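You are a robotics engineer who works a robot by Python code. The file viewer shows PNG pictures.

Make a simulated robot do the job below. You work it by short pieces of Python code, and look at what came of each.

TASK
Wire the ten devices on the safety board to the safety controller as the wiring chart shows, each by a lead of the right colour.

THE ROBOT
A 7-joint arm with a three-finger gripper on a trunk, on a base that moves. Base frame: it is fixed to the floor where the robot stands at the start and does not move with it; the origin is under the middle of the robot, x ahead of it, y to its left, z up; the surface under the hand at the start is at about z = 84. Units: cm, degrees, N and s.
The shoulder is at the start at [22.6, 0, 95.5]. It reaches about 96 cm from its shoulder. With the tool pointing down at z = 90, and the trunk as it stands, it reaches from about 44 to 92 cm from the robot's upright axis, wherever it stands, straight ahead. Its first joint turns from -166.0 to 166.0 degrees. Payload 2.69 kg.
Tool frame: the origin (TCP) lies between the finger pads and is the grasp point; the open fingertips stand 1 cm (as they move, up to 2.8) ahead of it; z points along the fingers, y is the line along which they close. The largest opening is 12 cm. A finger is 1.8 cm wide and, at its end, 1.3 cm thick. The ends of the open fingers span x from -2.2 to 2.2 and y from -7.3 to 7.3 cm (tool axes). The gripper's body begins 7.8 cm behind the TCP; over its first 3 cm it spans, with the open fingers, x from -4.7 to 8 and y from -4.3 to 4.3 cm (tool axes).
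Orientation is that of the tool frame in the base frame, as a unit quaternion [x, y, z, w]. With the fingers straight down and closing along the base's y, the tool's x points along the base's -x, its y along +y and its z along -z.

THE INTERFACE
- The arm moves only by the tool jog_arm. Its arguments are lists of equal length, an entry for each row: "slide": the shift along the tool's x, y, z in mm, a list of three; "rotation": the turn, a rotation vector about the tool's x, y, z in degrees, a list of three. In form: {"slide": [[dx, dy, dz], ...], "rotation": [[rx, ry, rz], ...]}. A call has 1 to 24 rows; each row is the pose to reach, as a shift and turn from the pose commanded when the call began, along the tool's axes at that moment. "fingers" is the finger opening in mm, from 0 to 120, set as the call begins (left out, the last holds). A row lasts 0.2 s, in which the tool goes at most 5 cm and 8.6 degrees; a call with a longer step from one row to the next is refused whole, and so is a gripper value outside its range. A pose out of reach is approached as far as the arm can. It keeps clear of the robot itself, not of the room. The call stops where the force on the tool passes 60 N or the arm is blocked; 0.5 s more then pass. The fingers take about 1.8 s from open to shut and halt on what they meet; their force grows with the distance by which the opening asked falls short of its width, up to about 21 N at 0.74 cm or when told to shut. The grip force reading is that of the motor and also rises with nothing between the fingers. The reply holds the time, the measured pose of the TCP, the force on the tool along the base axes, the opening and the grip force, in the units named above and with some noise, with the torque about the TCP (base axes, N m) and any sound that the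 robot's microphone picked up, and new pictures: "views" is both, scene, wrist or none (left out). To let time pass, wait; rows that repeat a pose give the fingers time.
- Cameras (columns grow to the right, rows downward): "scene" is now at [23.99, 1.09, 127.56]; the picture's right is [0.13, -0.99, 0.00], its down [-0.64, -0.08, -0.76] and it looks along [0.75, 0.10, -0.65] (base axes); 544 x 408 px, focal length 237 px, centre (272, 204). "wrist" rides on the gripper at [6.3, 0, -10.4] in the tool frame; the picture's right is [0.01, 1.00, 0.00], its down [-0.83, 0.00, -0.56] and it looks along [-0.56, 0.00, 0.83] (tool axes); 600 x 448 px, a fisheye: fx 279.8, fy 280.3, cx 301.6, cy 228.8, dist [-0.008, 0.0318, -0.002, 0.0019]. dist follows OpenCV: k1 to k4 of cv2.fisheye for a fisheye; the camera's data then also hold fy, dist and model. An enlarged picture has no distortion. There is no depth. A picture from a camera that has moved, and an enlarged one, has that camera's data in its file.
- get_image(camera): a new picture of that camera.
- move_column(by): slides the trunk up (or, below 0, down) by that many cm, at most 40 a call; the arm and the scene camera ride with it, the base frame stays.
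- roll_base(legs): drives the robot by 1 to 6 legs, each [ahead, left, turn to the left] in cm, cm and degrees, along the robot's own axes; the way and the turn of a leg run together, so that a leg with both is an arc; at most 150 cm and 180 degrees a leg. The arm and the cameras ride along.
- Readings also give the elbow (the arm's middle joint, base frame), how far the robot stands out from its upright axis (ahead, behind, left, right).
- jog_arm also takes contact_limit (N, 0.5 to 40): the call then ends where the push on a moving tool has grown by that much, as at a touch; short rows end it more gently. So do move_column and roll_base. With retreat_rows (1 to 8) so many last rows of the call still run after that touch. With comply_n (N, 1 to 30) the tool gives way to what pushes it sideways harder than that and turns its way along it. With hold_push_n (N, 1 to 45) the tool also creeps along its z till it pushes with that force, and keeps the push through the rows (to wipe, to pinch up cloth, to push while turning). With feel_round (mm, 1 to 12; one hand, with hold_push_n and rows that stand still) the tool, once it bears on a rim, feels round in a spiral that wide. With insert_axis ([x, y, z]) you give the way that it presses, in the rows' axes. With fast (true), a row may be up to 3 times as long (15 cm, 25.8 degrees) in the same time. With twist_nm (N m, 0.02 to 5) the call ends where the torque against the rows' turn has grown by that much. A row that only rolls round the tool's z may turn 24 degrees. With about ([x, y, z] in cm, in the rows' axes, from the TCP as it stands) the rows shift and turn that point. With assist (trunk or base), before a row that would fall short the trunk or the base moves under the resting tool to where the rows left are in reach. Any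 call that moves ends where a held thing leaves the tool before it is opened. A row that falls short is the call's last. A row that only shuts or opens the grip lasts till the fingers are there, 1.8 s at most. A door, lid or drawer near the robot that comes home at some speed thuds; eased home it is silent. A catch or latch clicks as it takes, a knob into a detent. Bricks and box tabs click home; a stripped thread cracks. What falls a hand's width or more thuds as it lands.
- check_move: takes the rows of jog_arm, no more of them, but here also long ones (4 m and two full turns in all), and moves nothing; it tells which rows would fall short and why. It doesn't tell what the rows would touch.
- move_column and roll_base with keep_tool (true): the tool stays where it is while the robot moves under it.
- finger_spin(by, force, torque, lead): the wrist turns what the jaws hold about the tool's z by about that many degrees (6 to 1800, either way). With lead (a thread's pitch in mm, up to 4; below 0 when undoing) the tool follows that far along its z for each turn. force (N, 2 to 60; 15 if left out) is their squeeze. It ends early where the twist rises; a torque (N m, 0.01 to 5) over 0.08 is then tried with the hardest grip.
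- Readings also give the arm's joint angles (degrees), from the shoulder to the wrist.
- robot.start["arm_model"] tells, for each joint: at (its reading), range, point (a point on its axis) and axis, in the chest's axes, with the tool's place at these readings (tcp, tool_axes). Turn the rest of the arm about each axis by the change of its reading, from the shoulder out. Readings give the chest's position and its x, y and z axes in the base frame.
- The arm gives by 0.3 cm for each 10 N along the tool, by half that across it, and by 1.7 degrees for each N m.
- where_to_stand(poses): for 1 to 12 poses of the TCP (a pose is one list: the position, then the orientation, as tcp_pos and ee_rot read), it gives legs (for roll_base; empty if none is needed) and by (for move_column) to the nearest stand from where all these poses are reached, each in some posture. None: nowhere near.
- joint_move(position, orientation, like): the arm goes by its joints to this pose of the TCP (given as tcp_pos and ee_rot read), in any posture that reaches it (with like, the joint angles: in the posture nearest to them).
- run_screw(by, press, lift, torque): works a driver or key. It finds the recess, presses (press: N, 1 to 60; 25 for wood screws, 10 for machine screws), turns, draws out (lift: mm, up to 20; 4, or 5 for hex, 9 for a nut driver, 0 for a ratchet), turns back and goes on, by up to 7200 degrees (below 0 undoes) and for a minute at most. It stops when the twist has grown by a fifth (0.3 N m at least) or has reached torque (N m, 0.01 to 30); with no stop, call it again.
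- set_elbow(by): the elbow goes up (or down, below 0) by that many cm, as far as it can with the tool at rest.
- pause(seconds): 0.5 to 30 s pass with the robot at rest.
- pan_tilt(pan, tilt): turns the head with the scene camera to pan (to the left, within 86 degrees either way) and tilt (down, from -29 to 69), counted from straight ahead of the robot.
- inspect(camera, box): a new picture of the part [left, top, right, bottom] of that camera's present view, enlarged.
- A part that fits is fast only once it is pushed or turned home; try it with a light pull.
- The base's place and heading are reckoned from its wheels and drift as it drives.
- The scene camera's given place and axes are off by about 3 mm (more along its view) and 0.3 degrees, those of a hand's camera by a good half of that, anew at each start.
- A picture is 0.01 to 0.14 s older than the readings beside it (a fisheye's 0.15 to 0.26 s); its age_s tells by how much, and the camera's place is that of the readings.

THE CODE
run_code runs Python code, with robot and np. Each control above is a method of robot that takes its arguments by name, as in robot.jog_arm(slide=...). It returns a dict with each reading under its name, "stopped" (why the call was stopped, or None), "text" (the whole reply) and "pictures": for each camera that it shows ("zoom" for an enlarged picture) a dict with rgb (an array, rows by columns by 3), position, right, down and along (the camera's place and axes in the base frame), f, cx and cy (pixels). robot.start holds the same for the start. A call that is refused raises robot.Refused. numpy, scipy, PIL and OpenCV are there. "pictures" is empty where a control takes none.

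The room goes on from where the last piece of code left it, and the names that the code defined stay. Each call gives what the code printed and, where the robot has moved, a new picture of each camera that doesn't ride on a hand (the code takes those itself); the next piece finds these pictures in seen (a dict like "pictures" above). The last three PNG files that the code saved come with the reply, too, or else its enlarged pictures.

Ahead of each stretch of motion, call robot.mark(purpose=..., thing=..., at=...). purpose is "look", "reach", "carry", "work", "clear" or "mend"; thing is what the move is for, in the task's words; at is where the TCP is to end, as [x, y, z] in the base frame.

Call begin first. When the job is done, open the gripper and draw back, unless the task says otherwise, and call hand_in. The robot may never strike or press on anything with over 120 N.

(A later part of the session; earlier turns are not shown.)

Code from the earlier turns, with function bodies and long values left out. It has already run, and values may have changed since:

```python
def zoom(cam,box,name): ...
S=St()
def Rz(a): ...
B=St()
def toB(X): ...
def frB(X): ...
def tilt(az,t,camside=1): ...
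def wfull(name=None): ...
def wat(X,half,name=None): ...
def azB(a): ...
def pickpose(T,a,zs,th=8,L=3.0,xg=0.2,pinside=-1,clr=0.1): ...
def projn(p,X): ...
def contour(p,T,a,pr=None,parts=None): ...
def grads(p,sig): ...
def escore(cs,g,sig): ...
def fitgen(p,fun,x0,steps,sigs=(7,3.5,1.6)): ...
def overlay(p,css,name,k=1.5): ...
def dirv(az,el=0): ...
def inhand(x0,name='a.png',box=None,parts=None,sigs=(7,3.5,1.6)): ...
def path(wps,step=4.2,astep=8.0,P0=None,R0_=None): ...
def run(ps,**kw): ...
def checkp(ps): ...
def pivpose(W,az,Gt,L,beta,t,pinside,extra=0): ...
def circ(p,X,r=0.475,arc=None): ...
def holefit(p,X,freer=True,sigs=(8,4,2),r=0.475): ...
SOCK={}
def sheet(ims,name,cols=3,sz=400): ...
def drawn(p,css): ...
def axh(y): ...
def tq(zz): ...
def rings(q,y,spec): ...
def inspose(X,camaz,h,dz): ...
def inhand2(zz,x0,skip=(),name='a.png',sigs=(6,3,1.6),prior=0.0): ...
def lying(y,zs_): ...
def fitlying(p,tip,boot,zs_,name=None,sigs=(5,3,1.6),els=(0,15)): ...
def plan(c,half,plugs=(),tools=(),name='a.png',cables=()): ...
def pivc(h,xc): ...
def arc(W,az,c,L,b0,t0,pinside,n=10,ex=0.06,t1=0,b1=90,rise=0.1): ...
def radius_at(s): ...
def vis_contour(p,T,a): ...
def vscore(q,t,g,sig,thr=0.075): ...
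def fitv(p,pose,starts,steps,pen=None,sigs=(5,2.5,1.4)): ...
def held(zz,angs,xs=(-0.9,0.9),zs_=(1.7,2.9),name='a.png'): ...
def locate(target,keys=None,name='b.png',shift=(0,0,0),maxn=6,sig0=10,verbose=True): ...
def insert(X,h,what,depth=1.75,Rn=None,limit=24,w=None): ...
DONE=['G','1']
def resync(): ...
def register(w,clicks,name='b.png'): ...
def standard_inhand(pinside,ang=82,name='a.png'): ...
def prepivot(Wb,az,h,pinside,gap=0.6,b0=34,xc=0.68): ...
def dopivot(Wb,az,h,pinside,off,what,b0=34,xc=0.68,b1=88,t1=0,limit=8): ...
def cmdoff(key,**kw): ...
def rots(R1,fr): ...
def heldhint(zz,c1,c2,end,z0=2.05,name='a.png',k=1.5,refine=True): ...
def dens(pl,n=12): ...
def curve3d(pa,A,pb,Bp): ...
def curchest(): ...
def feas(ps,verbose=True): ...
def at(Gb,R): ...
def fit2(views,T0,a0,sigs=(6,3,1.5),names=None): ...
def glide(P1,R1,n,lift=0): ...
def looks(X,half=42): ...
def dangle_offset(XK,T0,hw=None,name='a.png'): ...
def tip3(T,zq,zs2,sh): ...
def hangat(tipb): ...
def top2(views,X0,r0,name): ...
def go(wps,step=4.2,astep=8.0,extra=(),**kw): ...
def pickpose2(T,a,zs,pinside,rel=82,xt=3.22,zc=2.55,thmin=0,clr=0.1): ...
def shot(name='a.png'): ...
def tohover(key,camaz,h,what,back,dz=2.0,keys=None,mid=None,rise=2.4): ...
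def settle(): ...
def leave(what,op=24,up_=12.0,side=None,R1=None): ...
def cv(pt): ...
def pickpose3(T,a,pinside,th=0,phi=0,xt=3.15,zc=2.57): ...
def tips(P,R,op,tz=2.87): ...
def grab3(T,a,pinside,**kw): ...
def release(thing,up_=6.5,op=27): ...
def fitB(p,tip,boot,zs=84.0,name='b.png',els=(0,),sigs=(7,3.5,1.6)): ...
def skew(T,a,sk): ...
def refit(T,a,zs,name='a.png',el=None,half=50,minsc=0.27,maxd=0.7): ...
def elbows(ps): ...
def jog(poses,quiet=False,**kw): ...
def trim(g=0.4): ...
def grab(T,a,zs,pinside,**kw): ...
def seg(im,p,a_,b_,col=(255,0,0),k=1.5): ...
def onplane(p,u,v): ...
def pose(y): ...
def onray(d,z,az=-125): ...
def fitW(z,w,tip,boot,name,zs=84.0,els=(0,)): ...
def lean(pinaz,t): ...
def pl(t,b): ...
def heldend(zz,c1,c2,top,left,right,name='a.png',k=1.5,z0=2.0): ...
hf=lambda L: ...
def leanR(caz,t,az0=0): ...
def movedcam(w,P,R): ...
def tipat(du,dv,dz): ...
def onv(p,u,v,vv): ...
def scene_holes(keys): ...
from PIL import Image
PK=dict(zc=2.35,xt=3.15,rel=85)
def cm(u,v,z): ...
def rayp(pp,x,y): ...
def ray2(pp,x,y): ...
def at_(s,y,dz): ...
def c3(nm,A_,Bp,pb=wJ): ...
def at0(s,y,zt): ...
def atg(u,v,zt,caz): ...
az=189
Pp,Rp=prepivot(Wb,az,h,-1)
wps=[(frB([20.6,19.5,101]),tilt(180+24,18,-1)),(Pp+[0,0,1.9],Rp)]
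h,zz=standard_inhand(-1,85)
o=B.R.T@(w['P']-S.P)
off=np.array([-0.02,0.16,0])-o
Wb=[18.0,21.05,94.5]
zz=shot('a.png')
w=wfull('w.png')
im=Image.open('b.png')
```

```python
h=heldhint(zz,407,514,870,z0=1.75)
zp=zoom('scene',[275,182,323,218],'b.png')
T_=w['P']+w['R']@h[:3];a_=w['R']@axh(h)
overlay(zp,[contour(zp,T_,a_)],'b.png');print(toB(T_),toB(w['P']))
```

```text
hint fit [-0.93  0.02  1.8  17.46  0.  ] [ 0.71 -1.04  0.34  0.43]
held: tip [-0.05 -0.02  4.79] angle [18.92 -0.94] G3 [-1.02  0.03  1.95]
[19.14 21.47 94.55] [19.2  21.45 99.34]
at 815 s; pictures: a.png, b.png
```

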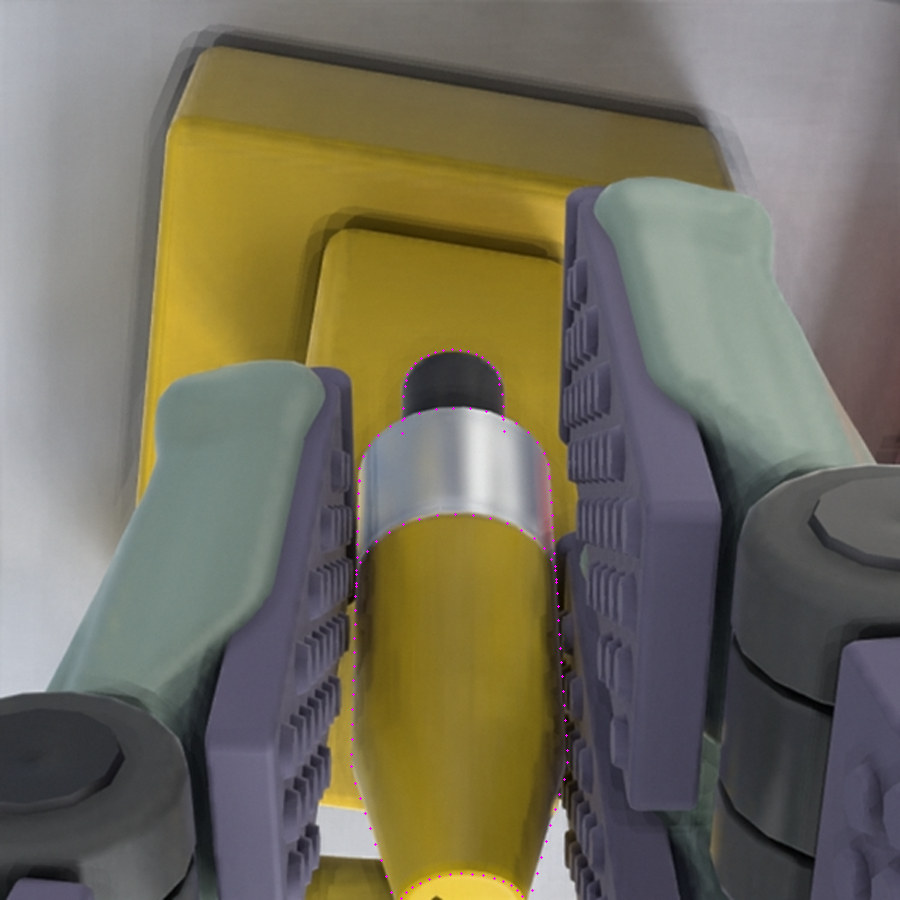

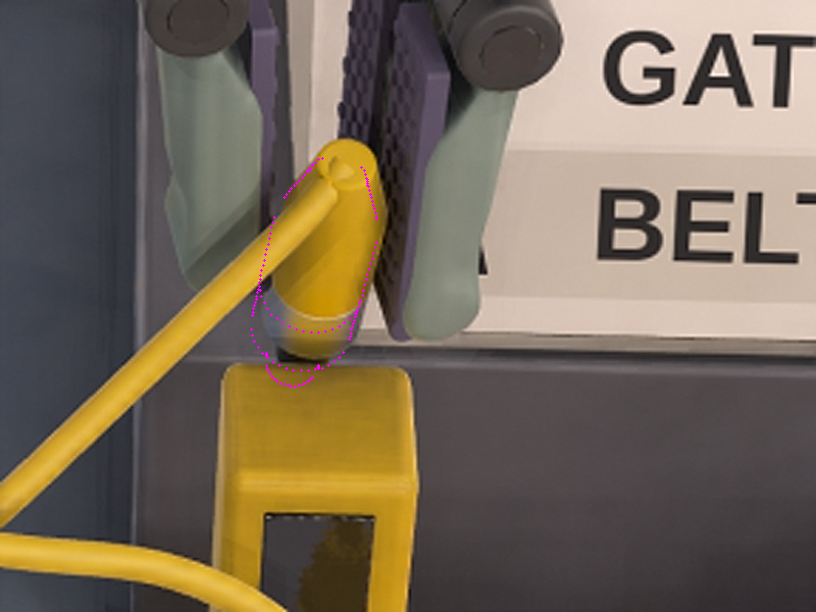

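```python
o=B.R.T@(w['P']-S.P);pc=toB(w['P']);print(o)
Rv=tilt(0,0,1)
ps=[(cm(17.97+1.95,21.1,pc[2]),tilt(5,0,1)),(cm(17.97+2.3,20.35,98.3),Rv),(cm(17.97+2.35,20.35,96.95),Rv)]
ps2=[(cm(17.97+x,20.35,96.95),Rv) for x in (2.0,1.7,1.45,1.2,1.0,0.85)]
robot.mark(purpose='work',thing='yellow lead for A-3: second plug: centre it in the grip',at=ps2[-1][0].tolist())
r=jog(ps,contact_limit=4)
assert not r['stopped']
w=wfull();print(toB(w['P']))
assert abs(toB(w['P'])[1]-20.35)<0.2
r=jog(ps2,contact_limit=11)
settle();zz=shot('a.png');zp=zoom('scene',[275,185,323,221],'b.png')
```

```text
[-0.11  0.14 -0.03]
t 816.6 stop None P [99.4  25.57 96.96] err [-0.22 -0.   -0.02] rerr [0.25 0.21 0.36] F [0.2, 1.0, -0.2] T [0.01, 0.02, -0.01] w 1.46 6.1 q [-51.7, 104.6, 75.9, 97.3, 73.2, 101.8, -54.8]
   > joints allow a turn about the tool's z of: [230.0, -120.0]
   > stops so far: 1
[20.27 20.24 97.15]
t 818.4 stop None P [98.1  25.91 96.89] err [-0.04  0.07 -0.09] rerr [-0.02 -0.23  0.14] F [5.5, -0.8, -0.1] T [0.0, -0.08, -0.06] w 1.45 6.8 q [-53.4, 104.7, 75.0, 100.7, 72.7, 101.4, -56.2]
   > joints allow a turn about the tool's z of: [230.0, -120.0]
   > stops so far: 1
at 819 s; pictures: scene, a.png, b.png
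```

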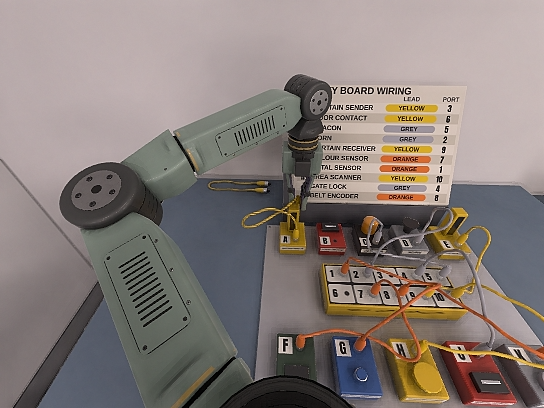

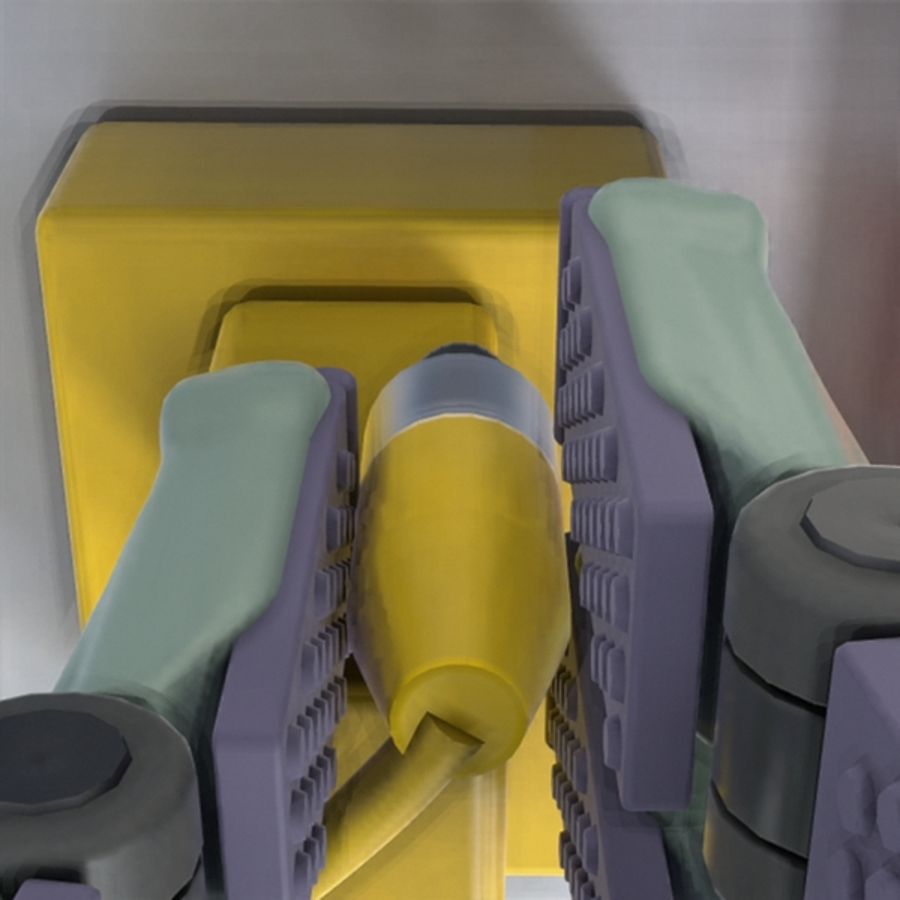

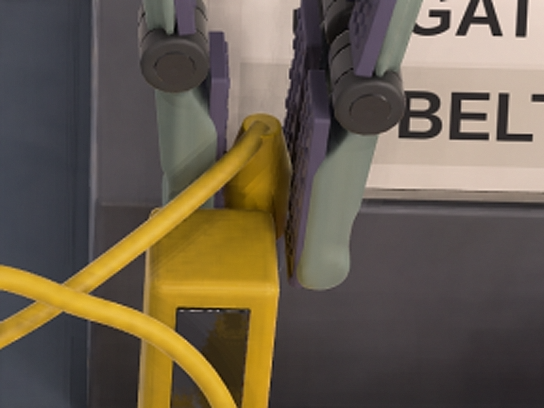

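```python
h=heldhint(zz,352,414,662,z0=1.82,name=None)
w=wfull('w.png');zs=zoom('scene',[232,185,320,251],'b.png')
im=Image.open('b.png');im.resize((im.width*2,im.height*2),Image.LANCZOS).save('b.png')
```

```text
hint fit [-0.09  0.02  1.84 -0.41  0.  ] [ 0.67 -0.9   0.24  0.2 ]
held: tip [-0.15  0.05  4.96] angle [0.16 0.3 ] G3 [-0.16  0.03  1.96]
at 819 s; pictures: w.png, b.png
```

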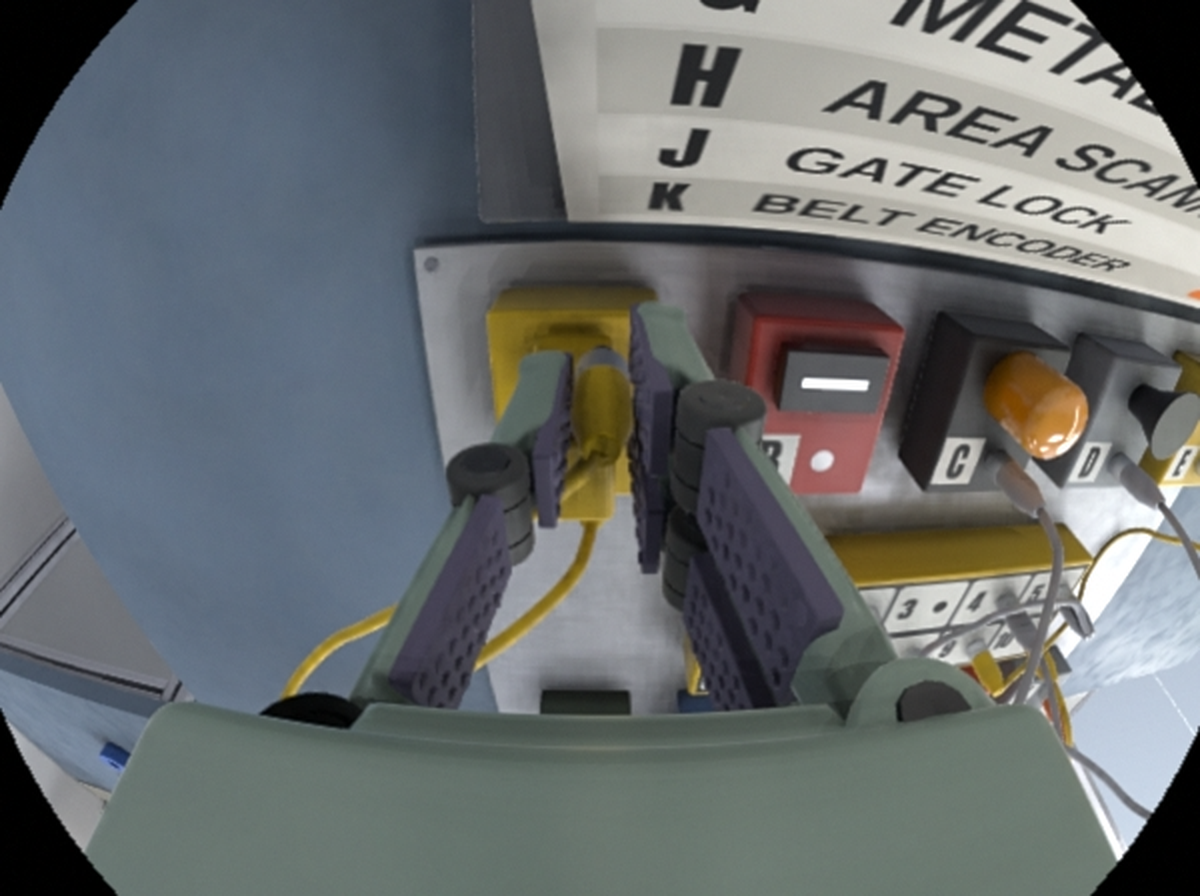

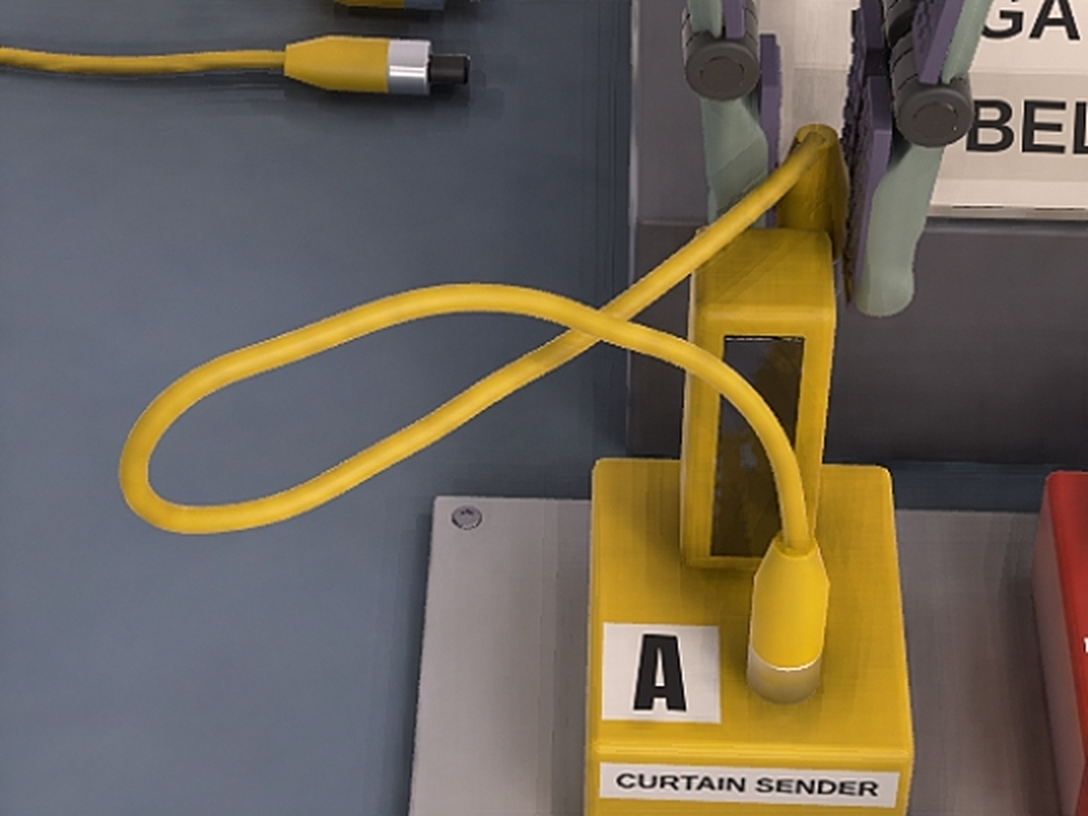

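```python
h=np.array([-0.12,0.05,4.9,-0.1,0.3])
back=B.R@dirv(0);camaz=0
X=frB(SOCK['3']);P1,R1=inspose(X,camaz,h,2.0);print(toB(P1))
robot.mark(purpose='carry',thing='yellow lead for A-3: second plug to port 3',at=P1.tolist())
jog([(S.P+0.3*back,S.R)],fingers=0,quiet=True)
wps=[(S.P+0.6*back+[0,0,3],S.R),(frB([18,19,106]),R1),(frB([13,14,111.5]),R1),(frB([5,4.5,111.5]),R1),(frB([1.3,0.3,108.3]),R1)]
print(elbows(path(wps)))
r=go(wps,extra=[(P1,R1),inspose(X,camaz,h,-2)])
settle();w=wfull('w.png');zs=zoom('scene',[270,150,470,300],'b.png')
im=Image.open('b.png');im.resize((im.width*2,im.height*2),Image.LANCZOS).save('b.png')
```

```text
[ 2.66  0.12 95.62]
[ -3.17  46.7  113.11]
t 822.5 stop None P [ 77.07   9.39 108.19] err [-0.14 -0.03 -0.11] rerr [-0.06  0.02  0.02] F [-0.2, 0.5, 0.4] T [0.0, 0.03, 0.0] w 1.45 21.2 q [-31.2, 118.6, 62.8, 107.0, 53.6, 104.4, -92.7]
   > joints allow a turn about the tool's z of: [270.0, -80.0]
   > stops so far: 1
at 823 s; pictures: scene, w.png, b.png
```

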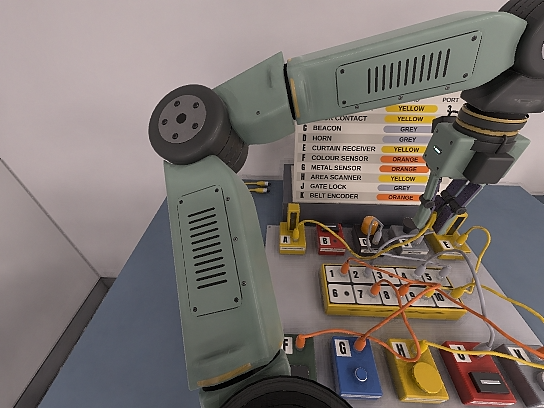

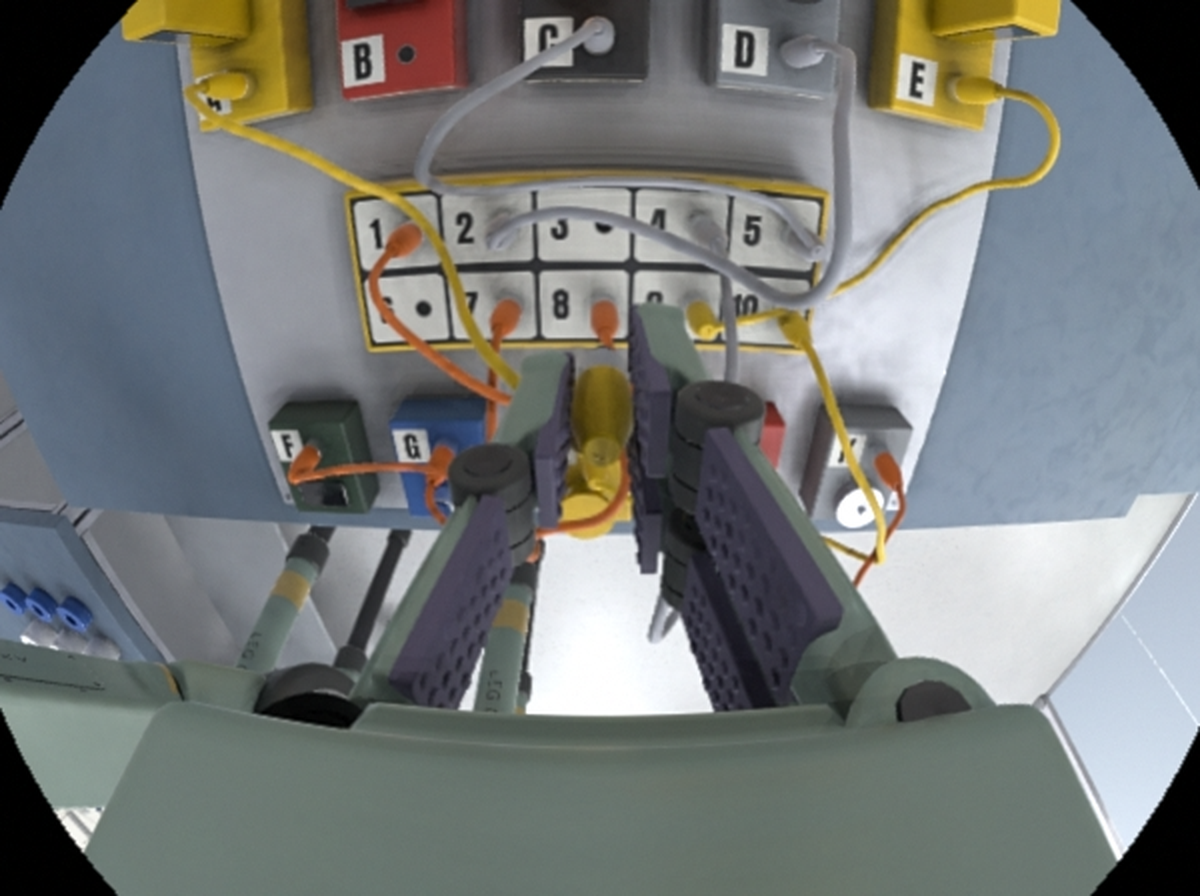

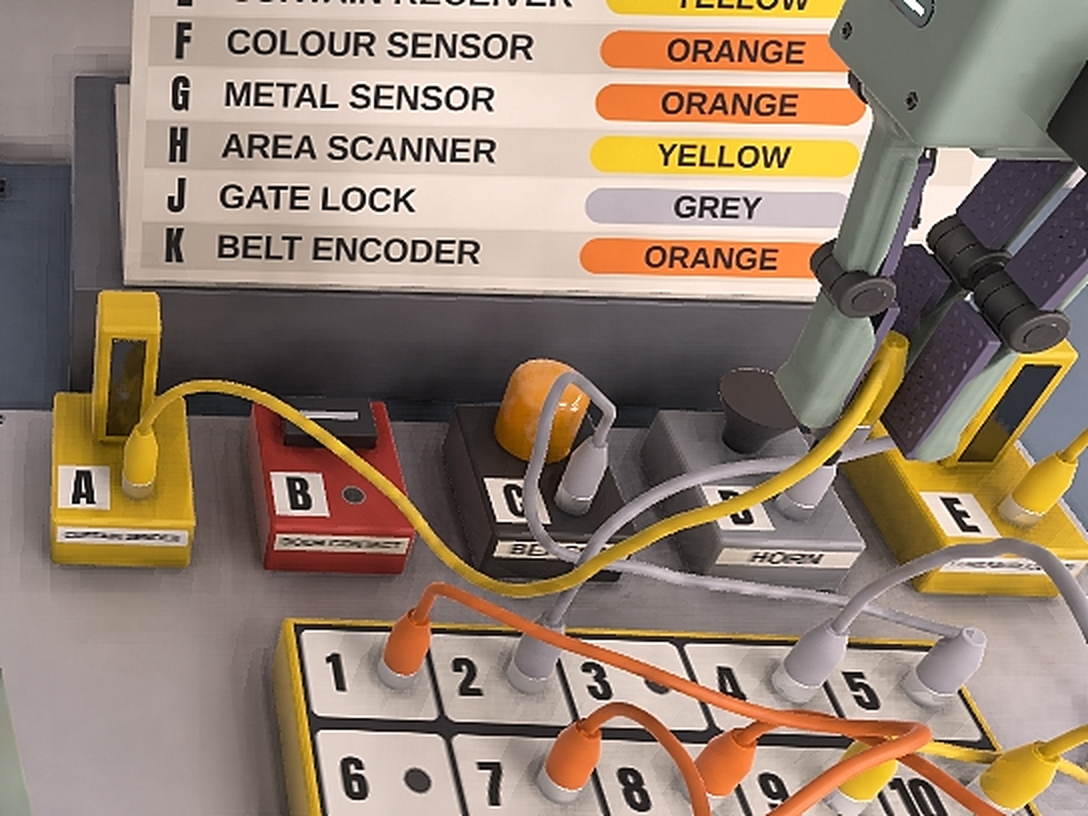

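```python
wps=[(frB([1.3,0.3,102]),R1),(frB([1.6,0.3,98.3]),R1),(P1+B.R@np.array([0,0.15,0.3]),R1)]
r=go(wps,step=2.5,contact_limit=6)
settle();zz=shot('a.png');X=locate('3',keys=['3','6','B'],name=None);w=wfull('w.png');zs=zoom('scene',[320,215,440,305],'b.png')
im=Image.open('b.png');im.resize((im.width*2,im.height*2),Image.LANCZOS).save('b.png')
```

```text
t 828.4 stop None P [78.39  9.07 95.96] err [-0.16 -0.08  0.04] rerr [0.07 0.12 0.02] F [0.2, -0.9, 0.2] T [0.01, 0.01, -0.01] w 1.45 21.5 q [-32.1, 110.1, 74.0, 117.8, 64.6, 94.2, -94.7]
   > joints allow a turn about the tool's z of: [270.0, -80.0]
   > stops so far: 1
   3 [-0.11  0.29  0.  ] 0.465 0.43 True
   6 [-0.1   0.31  0.  ] 0.463 0.48 True
   B [-0.01  0.4   0.  ] 0.466 0.42 True
offset of 3 [-0.08  0.29  0.07] from ['3', '6', 'B']
at 829 s; pictures: scene, a.png, w.png, b.png
```

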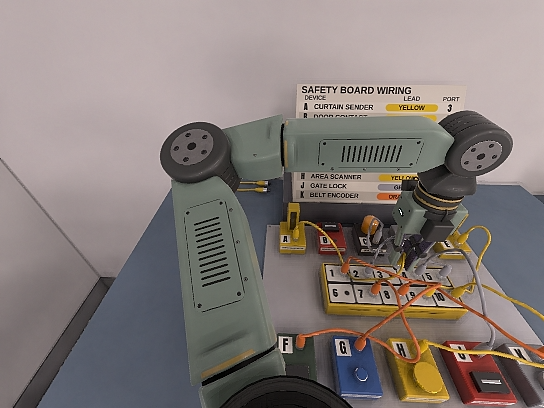

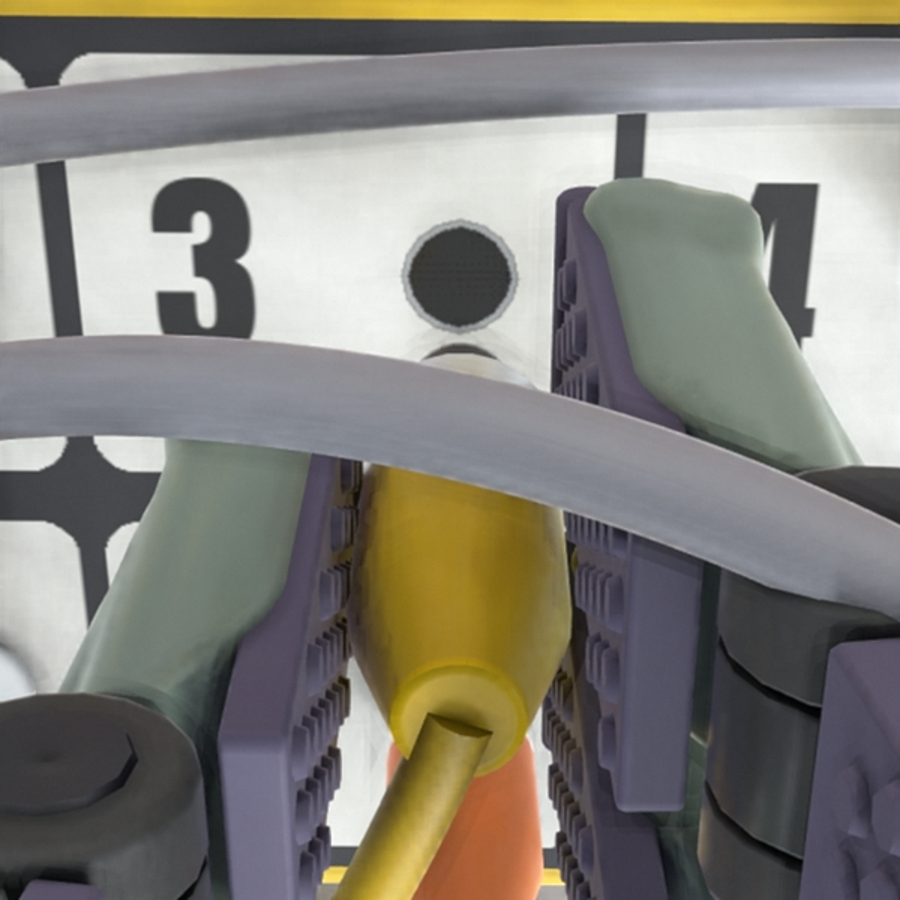

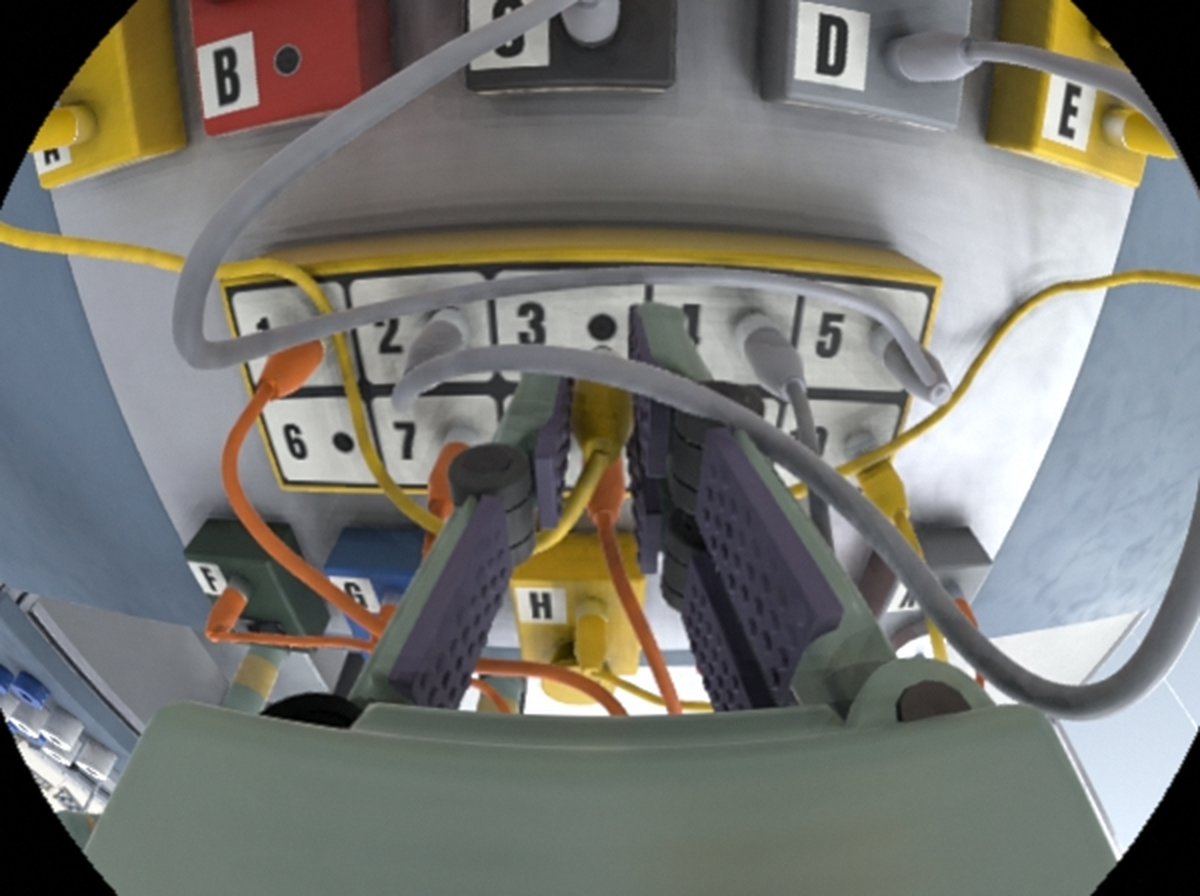

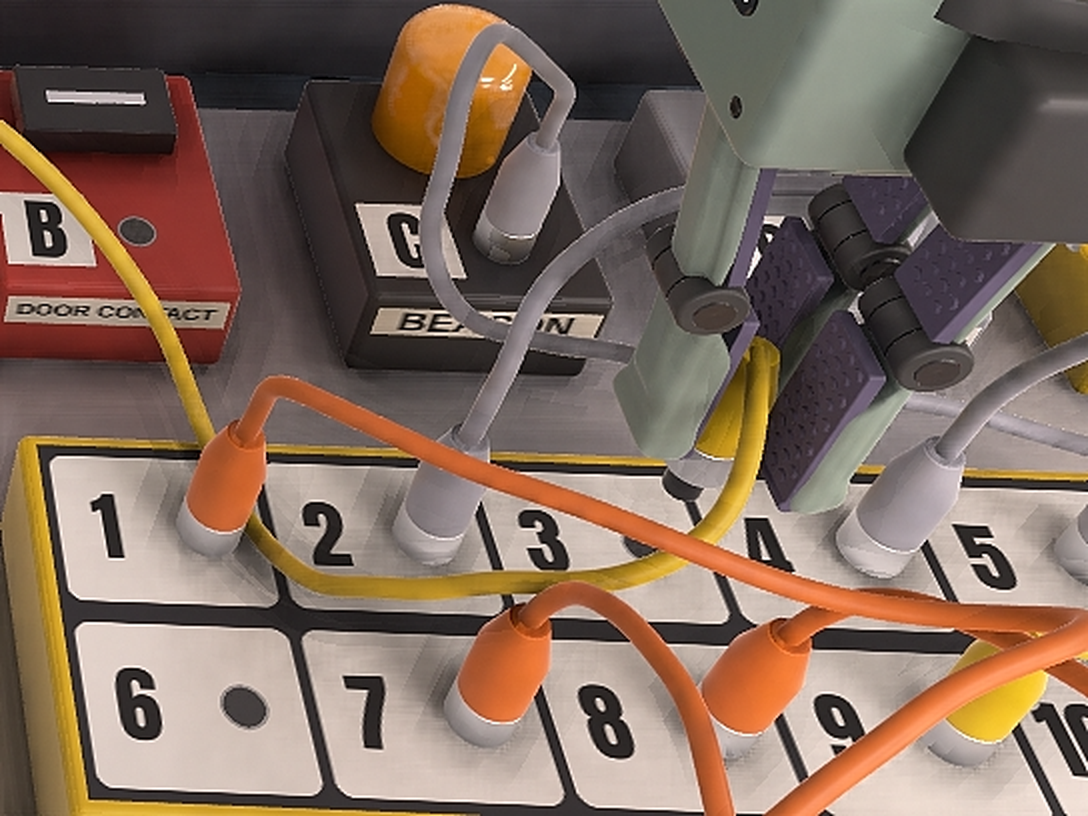

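```python
r,snap=insert(X-[0,0,0.04],h,'yellow lead: second plug into port 3',Rn=inspose(X,camaz,h,0)[1],depth=2.0,limit=27)
settle();zz=shot('a.png');w=wfull('w.png');zs=zoom('scene',[320,205,480,325],'b.png')
im=Image.open('b.png');im.resize((im.width*2,im.height*2),Image.LANCZOS).save('b.png')
```

```text
hole minus tip [ 0.03  0.03 -2.41]
t 831.4 stop None P [78.42  9.19 92.31] err [-0.17  0.02  0.8 ] rerr [-0.4   0.05  0.14] F [-0.1, -1.6, 22.2] T [-0.06, 0.03, 0.0] w 1.45 21.2 q [-32.4, 108.0, 77.9, 120.5, 68.6, 90.8, -95.6]
   > joints allow a turn about the tool's z of: [270.0, -80.0]
   > heard: snap
   > stops so far: 1
depth 1.2 SNAP
at 832 s; pictures: scene, a.png, w.png, b.png
```

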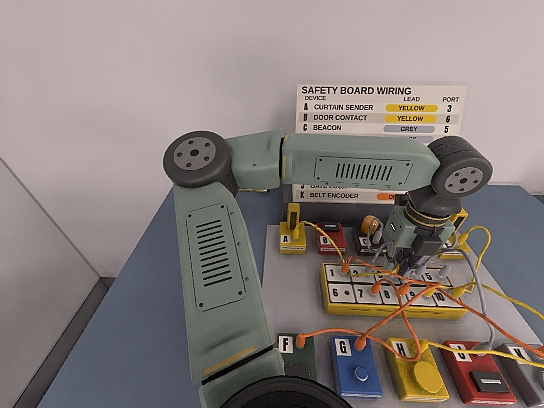

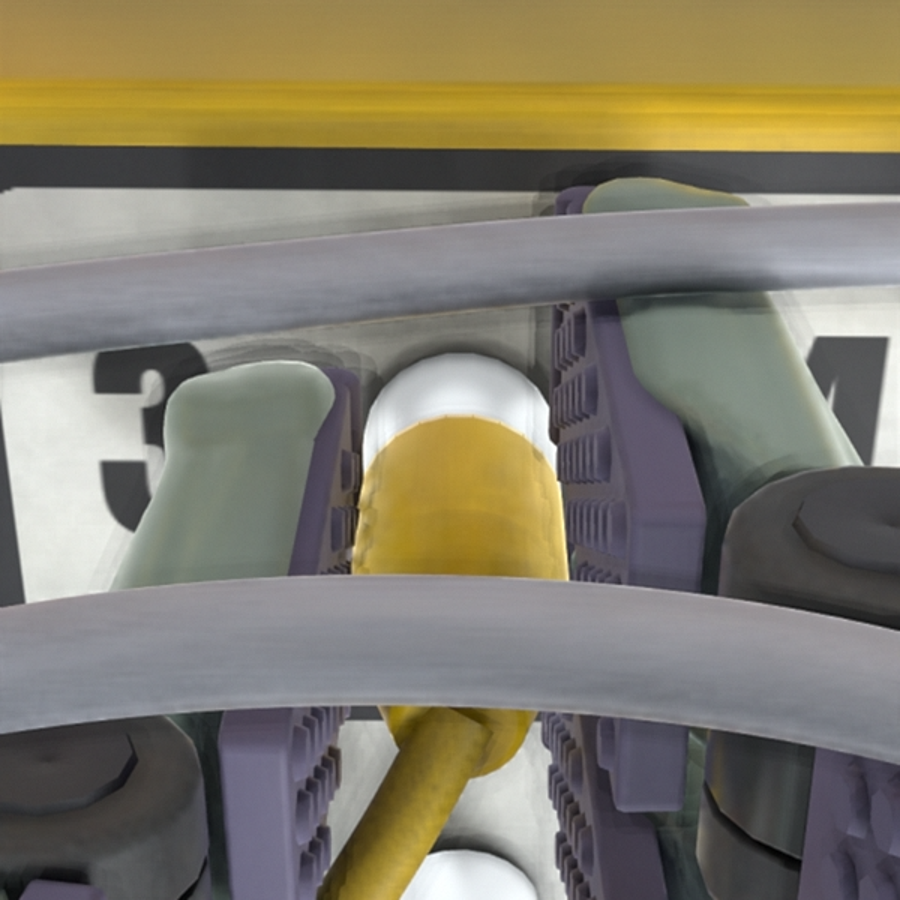

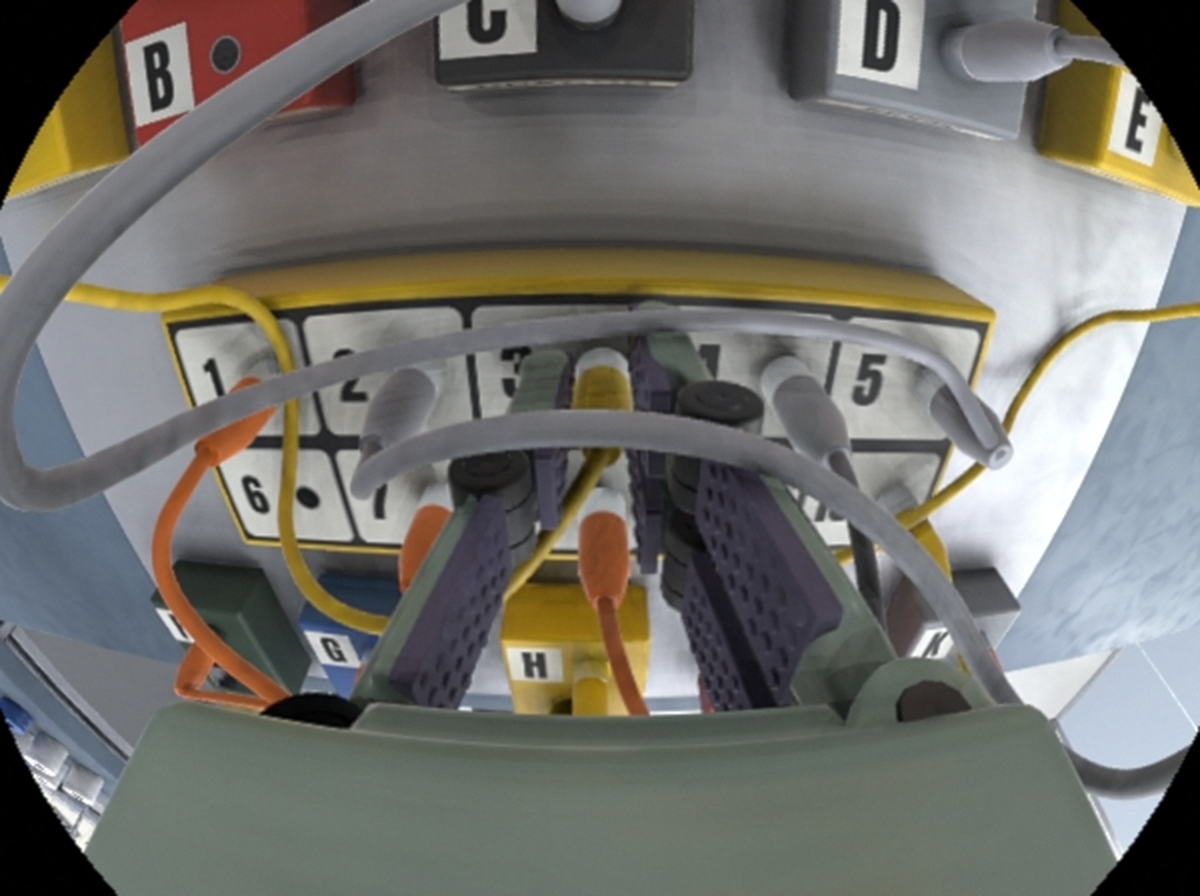

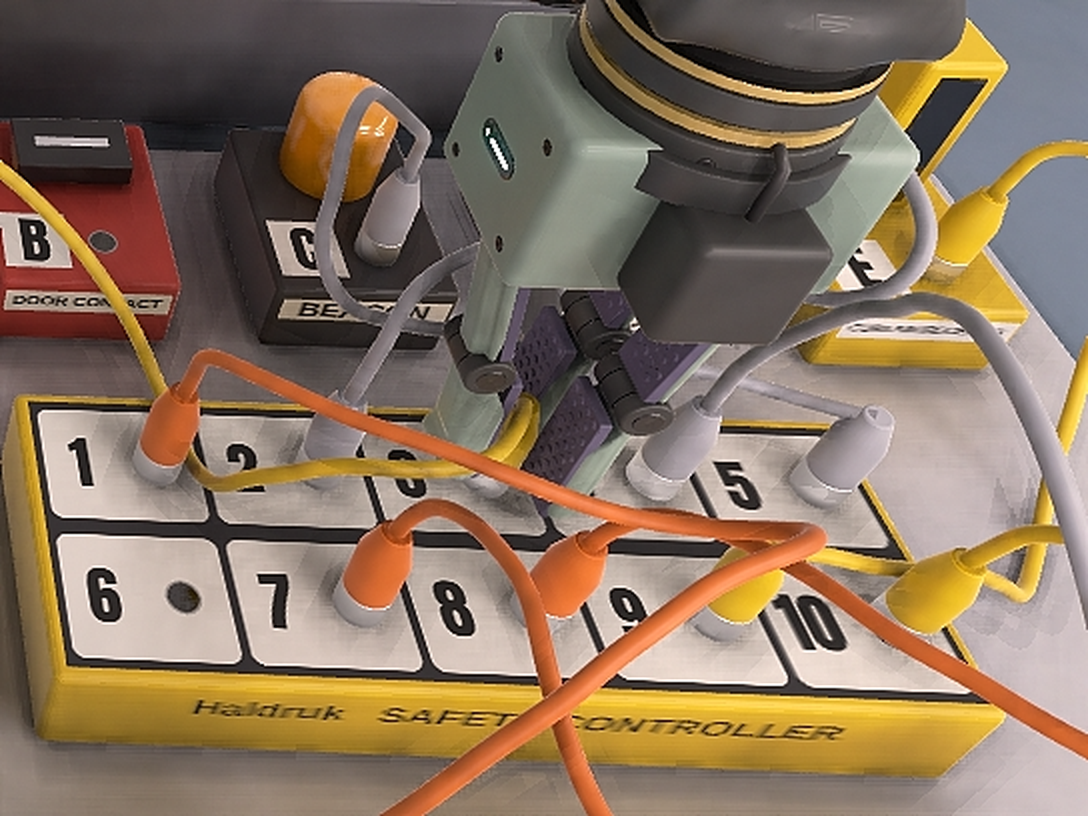

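```python
DONE.append('3')
release('yellow plug in port 3',16,21)
r=jog([(S.P+B.R@np.array(d),S.R) for d in ([0,0,1.5],[-0.1,0,4],[-0.8,0,7],[-1.1,0.3,10.5],[-1.1,1.0,14],[-1.0,2.0,16])],contact_limit=5)
settle();wK=wfull('w.png');zsK=zoom('scene',[270,190,470,340],'b.png')
im=Image.open('b.png');im.resize((im.width*2,im.height*2),Image.LANCZOS).save('b.png')
```

```text
t 839.7 stop None P [ 77.87  11.47 108.25] err [-0.09  0.15 -0.1 ] rerr [ 0.04 -0.11  0.14] F [-0.1, -0.5, -0.8] T [0.0, 0.01, -0.03] w 2.13 0.0 q [-34.7, 118.0, 61.1, 108.5, 53.3, 105.2, -91.3]
   > joints allow a turn about the tool's z of: [270.0, -80.0]
   > stops so far: 1
at 840 s; pictures: scene, w.png, b.png
```

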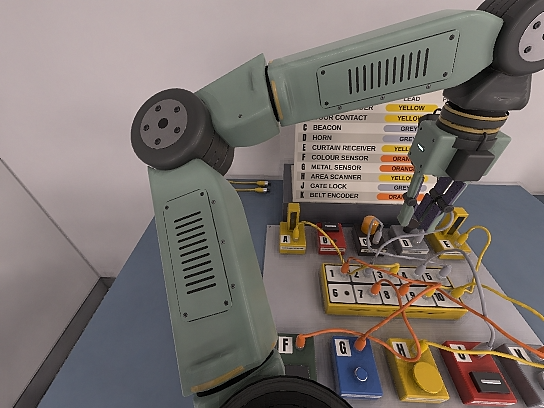

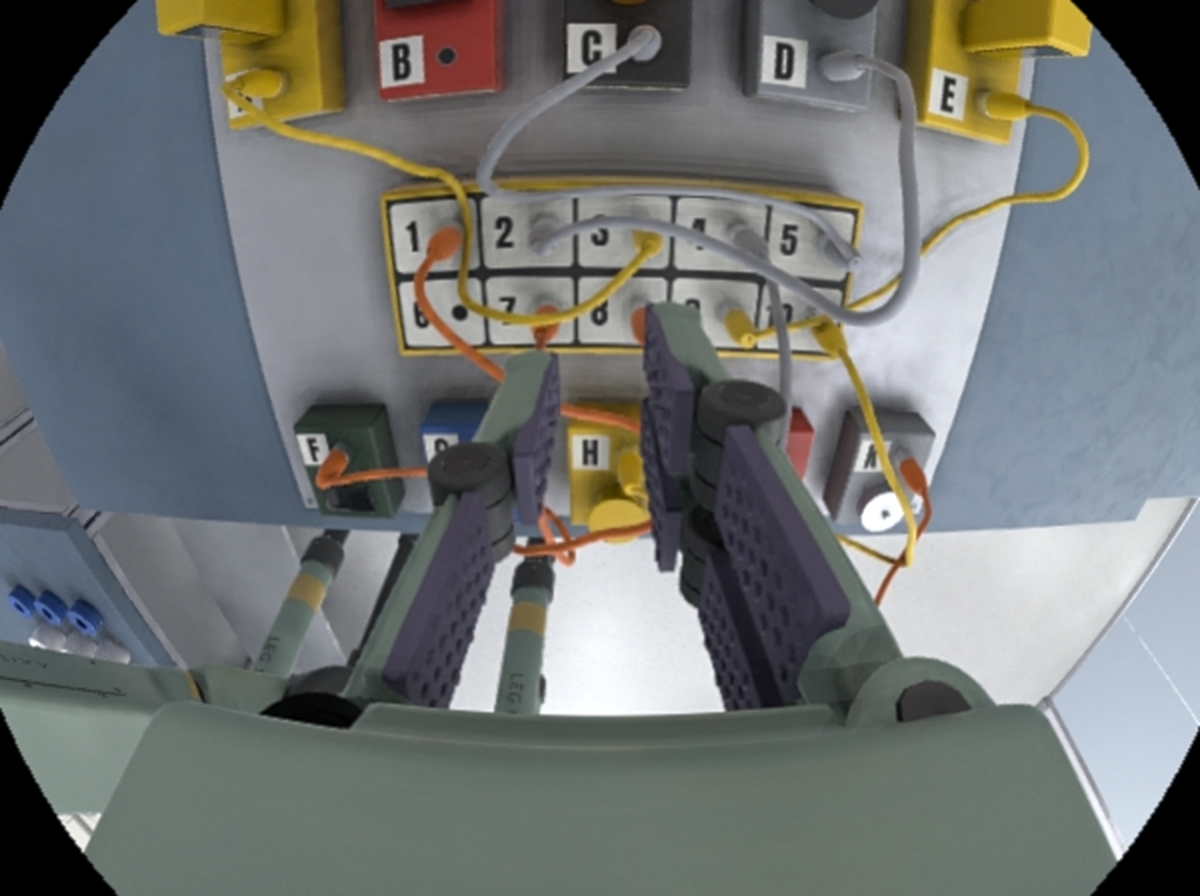

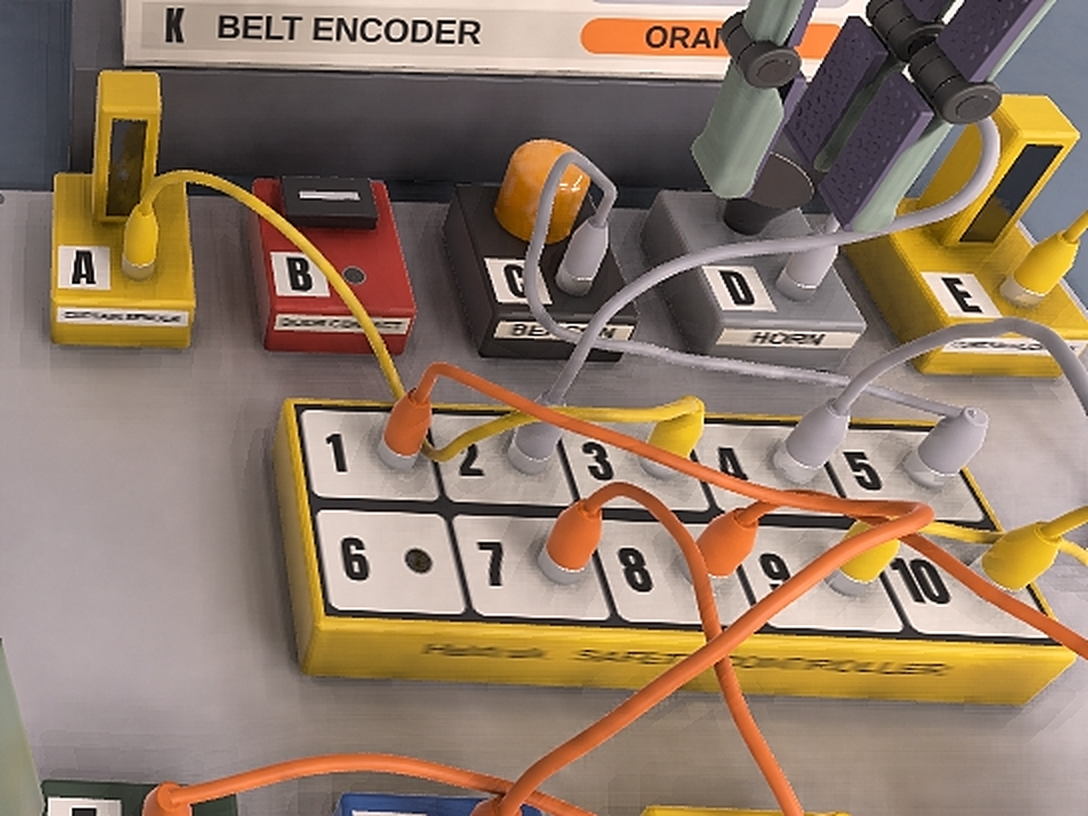

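```python
zy=zoom('scene',[240,172,276,199],'a.png')
```

```text
at 840 s; pictures: a.png
```

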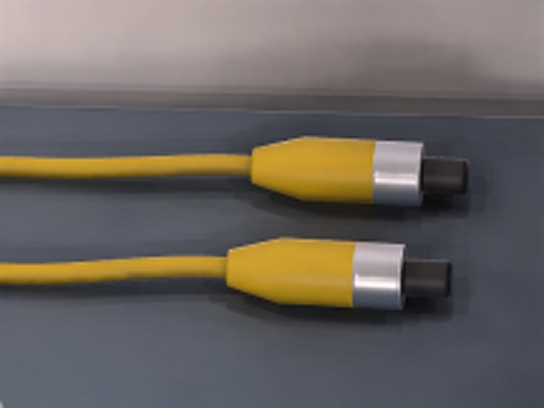

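```python
T,a=fitlying(zy,(448,278),(229,269),84.0,'a.png',sigs=(5,3,2,1.6),els=(0,))[:2]
To,ao=fitlying(zy,(466,176),(253,166),84.0,None,sigs=(5,3,2,1.6),els=(0,))[:2]
P,R=pickpose2(T,a,84.0,-1,**PK);print(toB(P),azB(R[:,0]))
wps=[(frB([6,14,107.5]),tilt(20,0,1)),(frB([20,29,103]),tilt(62,0,1)),(frB([33,32,96]),R),(P+[0,0,3],R)]
ps=path(wps);print(checkp(ps+[(P,R)]));print(elbows(ps+[(P,R)]))
print(feas(ps[::3]+[(P,R)]))
hh=np.array([-0.2,0.03,4.9,0,0]);X6=frB(SOCK['6'])
print('port 6');print(feas([(frB([4,18,99]),tilt(70,0,1)),(frB([-4.5,14,97]),tilt(60,0,1)),inspose(X6,60,hh,2),inspose(X6,60,hh,-2)]))
```

```text
tip [37.15 28.08 84.74] boot [37.38 33.17 84.8 ] az -92.6 el 0.7 score 0.342
tip [41.15 27.87 84.73] boot [41.37 32.96 84.81] az -92.5 el 0.8 score 0.326
pick: tilt 4.3 finger clearance 0.1 tip in tool [-3.15  0.    2.57]
[37.3  31.41 87.06] 87.42416580610919
every row is in reach
[  2.28  41.07 106.79]
[  2.19   4.29 108.29] [-38. 117.  60. 109.  53. 106. -92.] 0.0
[  6.86  15.45 107.31] [-55. 113.  59. 110.  56. 108. -96.] 0.0
[ 13.99  25.14 105.15] [-63. 111.  66. 102.  63. 107. -99.] 0.0
[ 23.72  29.96 101.51] [ -58.  109.   76.   84.   71.  104. -106.] 0.0
[33.89 32.09 95.1 ] [ -45.  103.   84.   59.   77.  100. -110.] 0.0
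[37.3  31.41 87.06] [ -40.   97.   88.   52.   81.   94. -106.] 0.0
0.0005798463607993138
port 6
[ 4. 18. 99.] [ -68.  117.   67.  125.   55.   91. -138.] 0.0
[-4.5 14.  97. ] [ -66.  118.   61.  138.   51.   87. -143.] 0.0
[-1.98 10.69 95.62] [ -58.  120.   68.  134.   54.   84. -145.] 0.0
[-1.98 10.69 91.62] [ -57.  118.   74.  137.   59.   79. -147.] 0.0
0.0006620910793958947
at 840 s; pictures: scene, a.png
```

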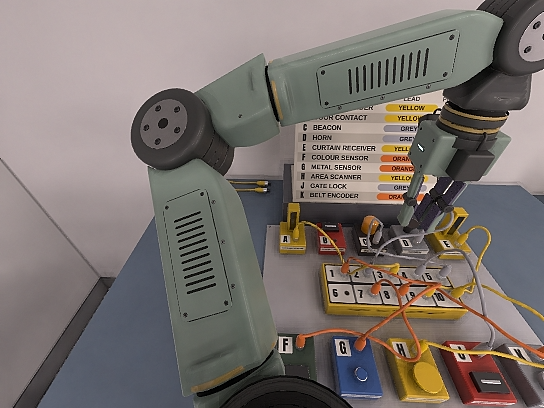

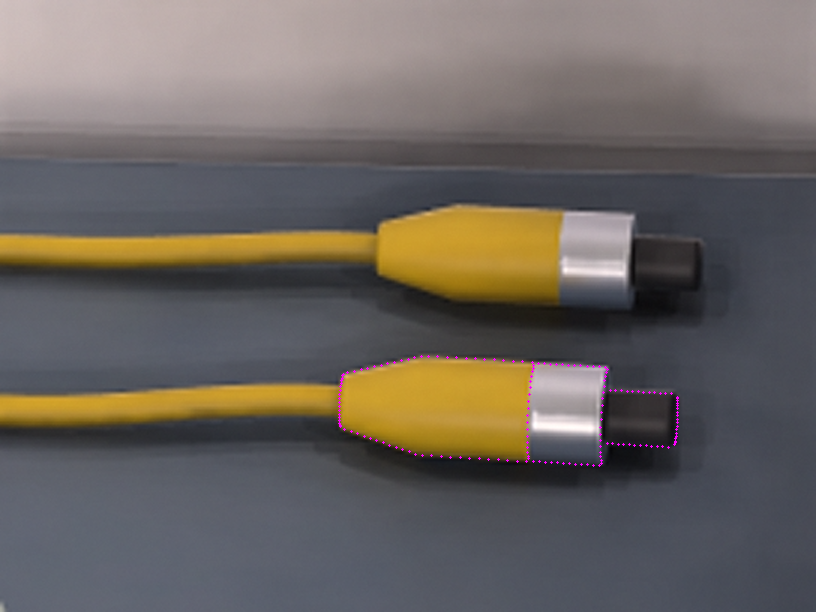

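```python
robot.mark(purpose='reach',thing='yellow lead for B-6: first plug',at=P.tolist())
r=go(wps,extra=[(P,R)],fingers=21)
settle();w=wfull('w.png')
T,a=refit(T,a,84.0,el=0)
```

```text
t 843.7 stop None P [117.95  33.66  89.76] err [-0.27  0.1  -0.3 ] rerr [-0.08  0.18  0.17] F [0.0, 0.6, -1.1] T [-0.01, -0.02, 0.0] w 2.13 0.1 q [-39.6, 99.9, 88.8, 51.9, 78.5, 95.8, -106.2]
   > joints allow a turn about the tool's z of: [270.0, -70.0]
   > stops so far: 1
refit tip [37.   28.18 84.75] az -93.0 el 0 score 0.351 moved [-0.15  0.1   0.01]
at 844 s; pictures: scene, w.png, a.png
```

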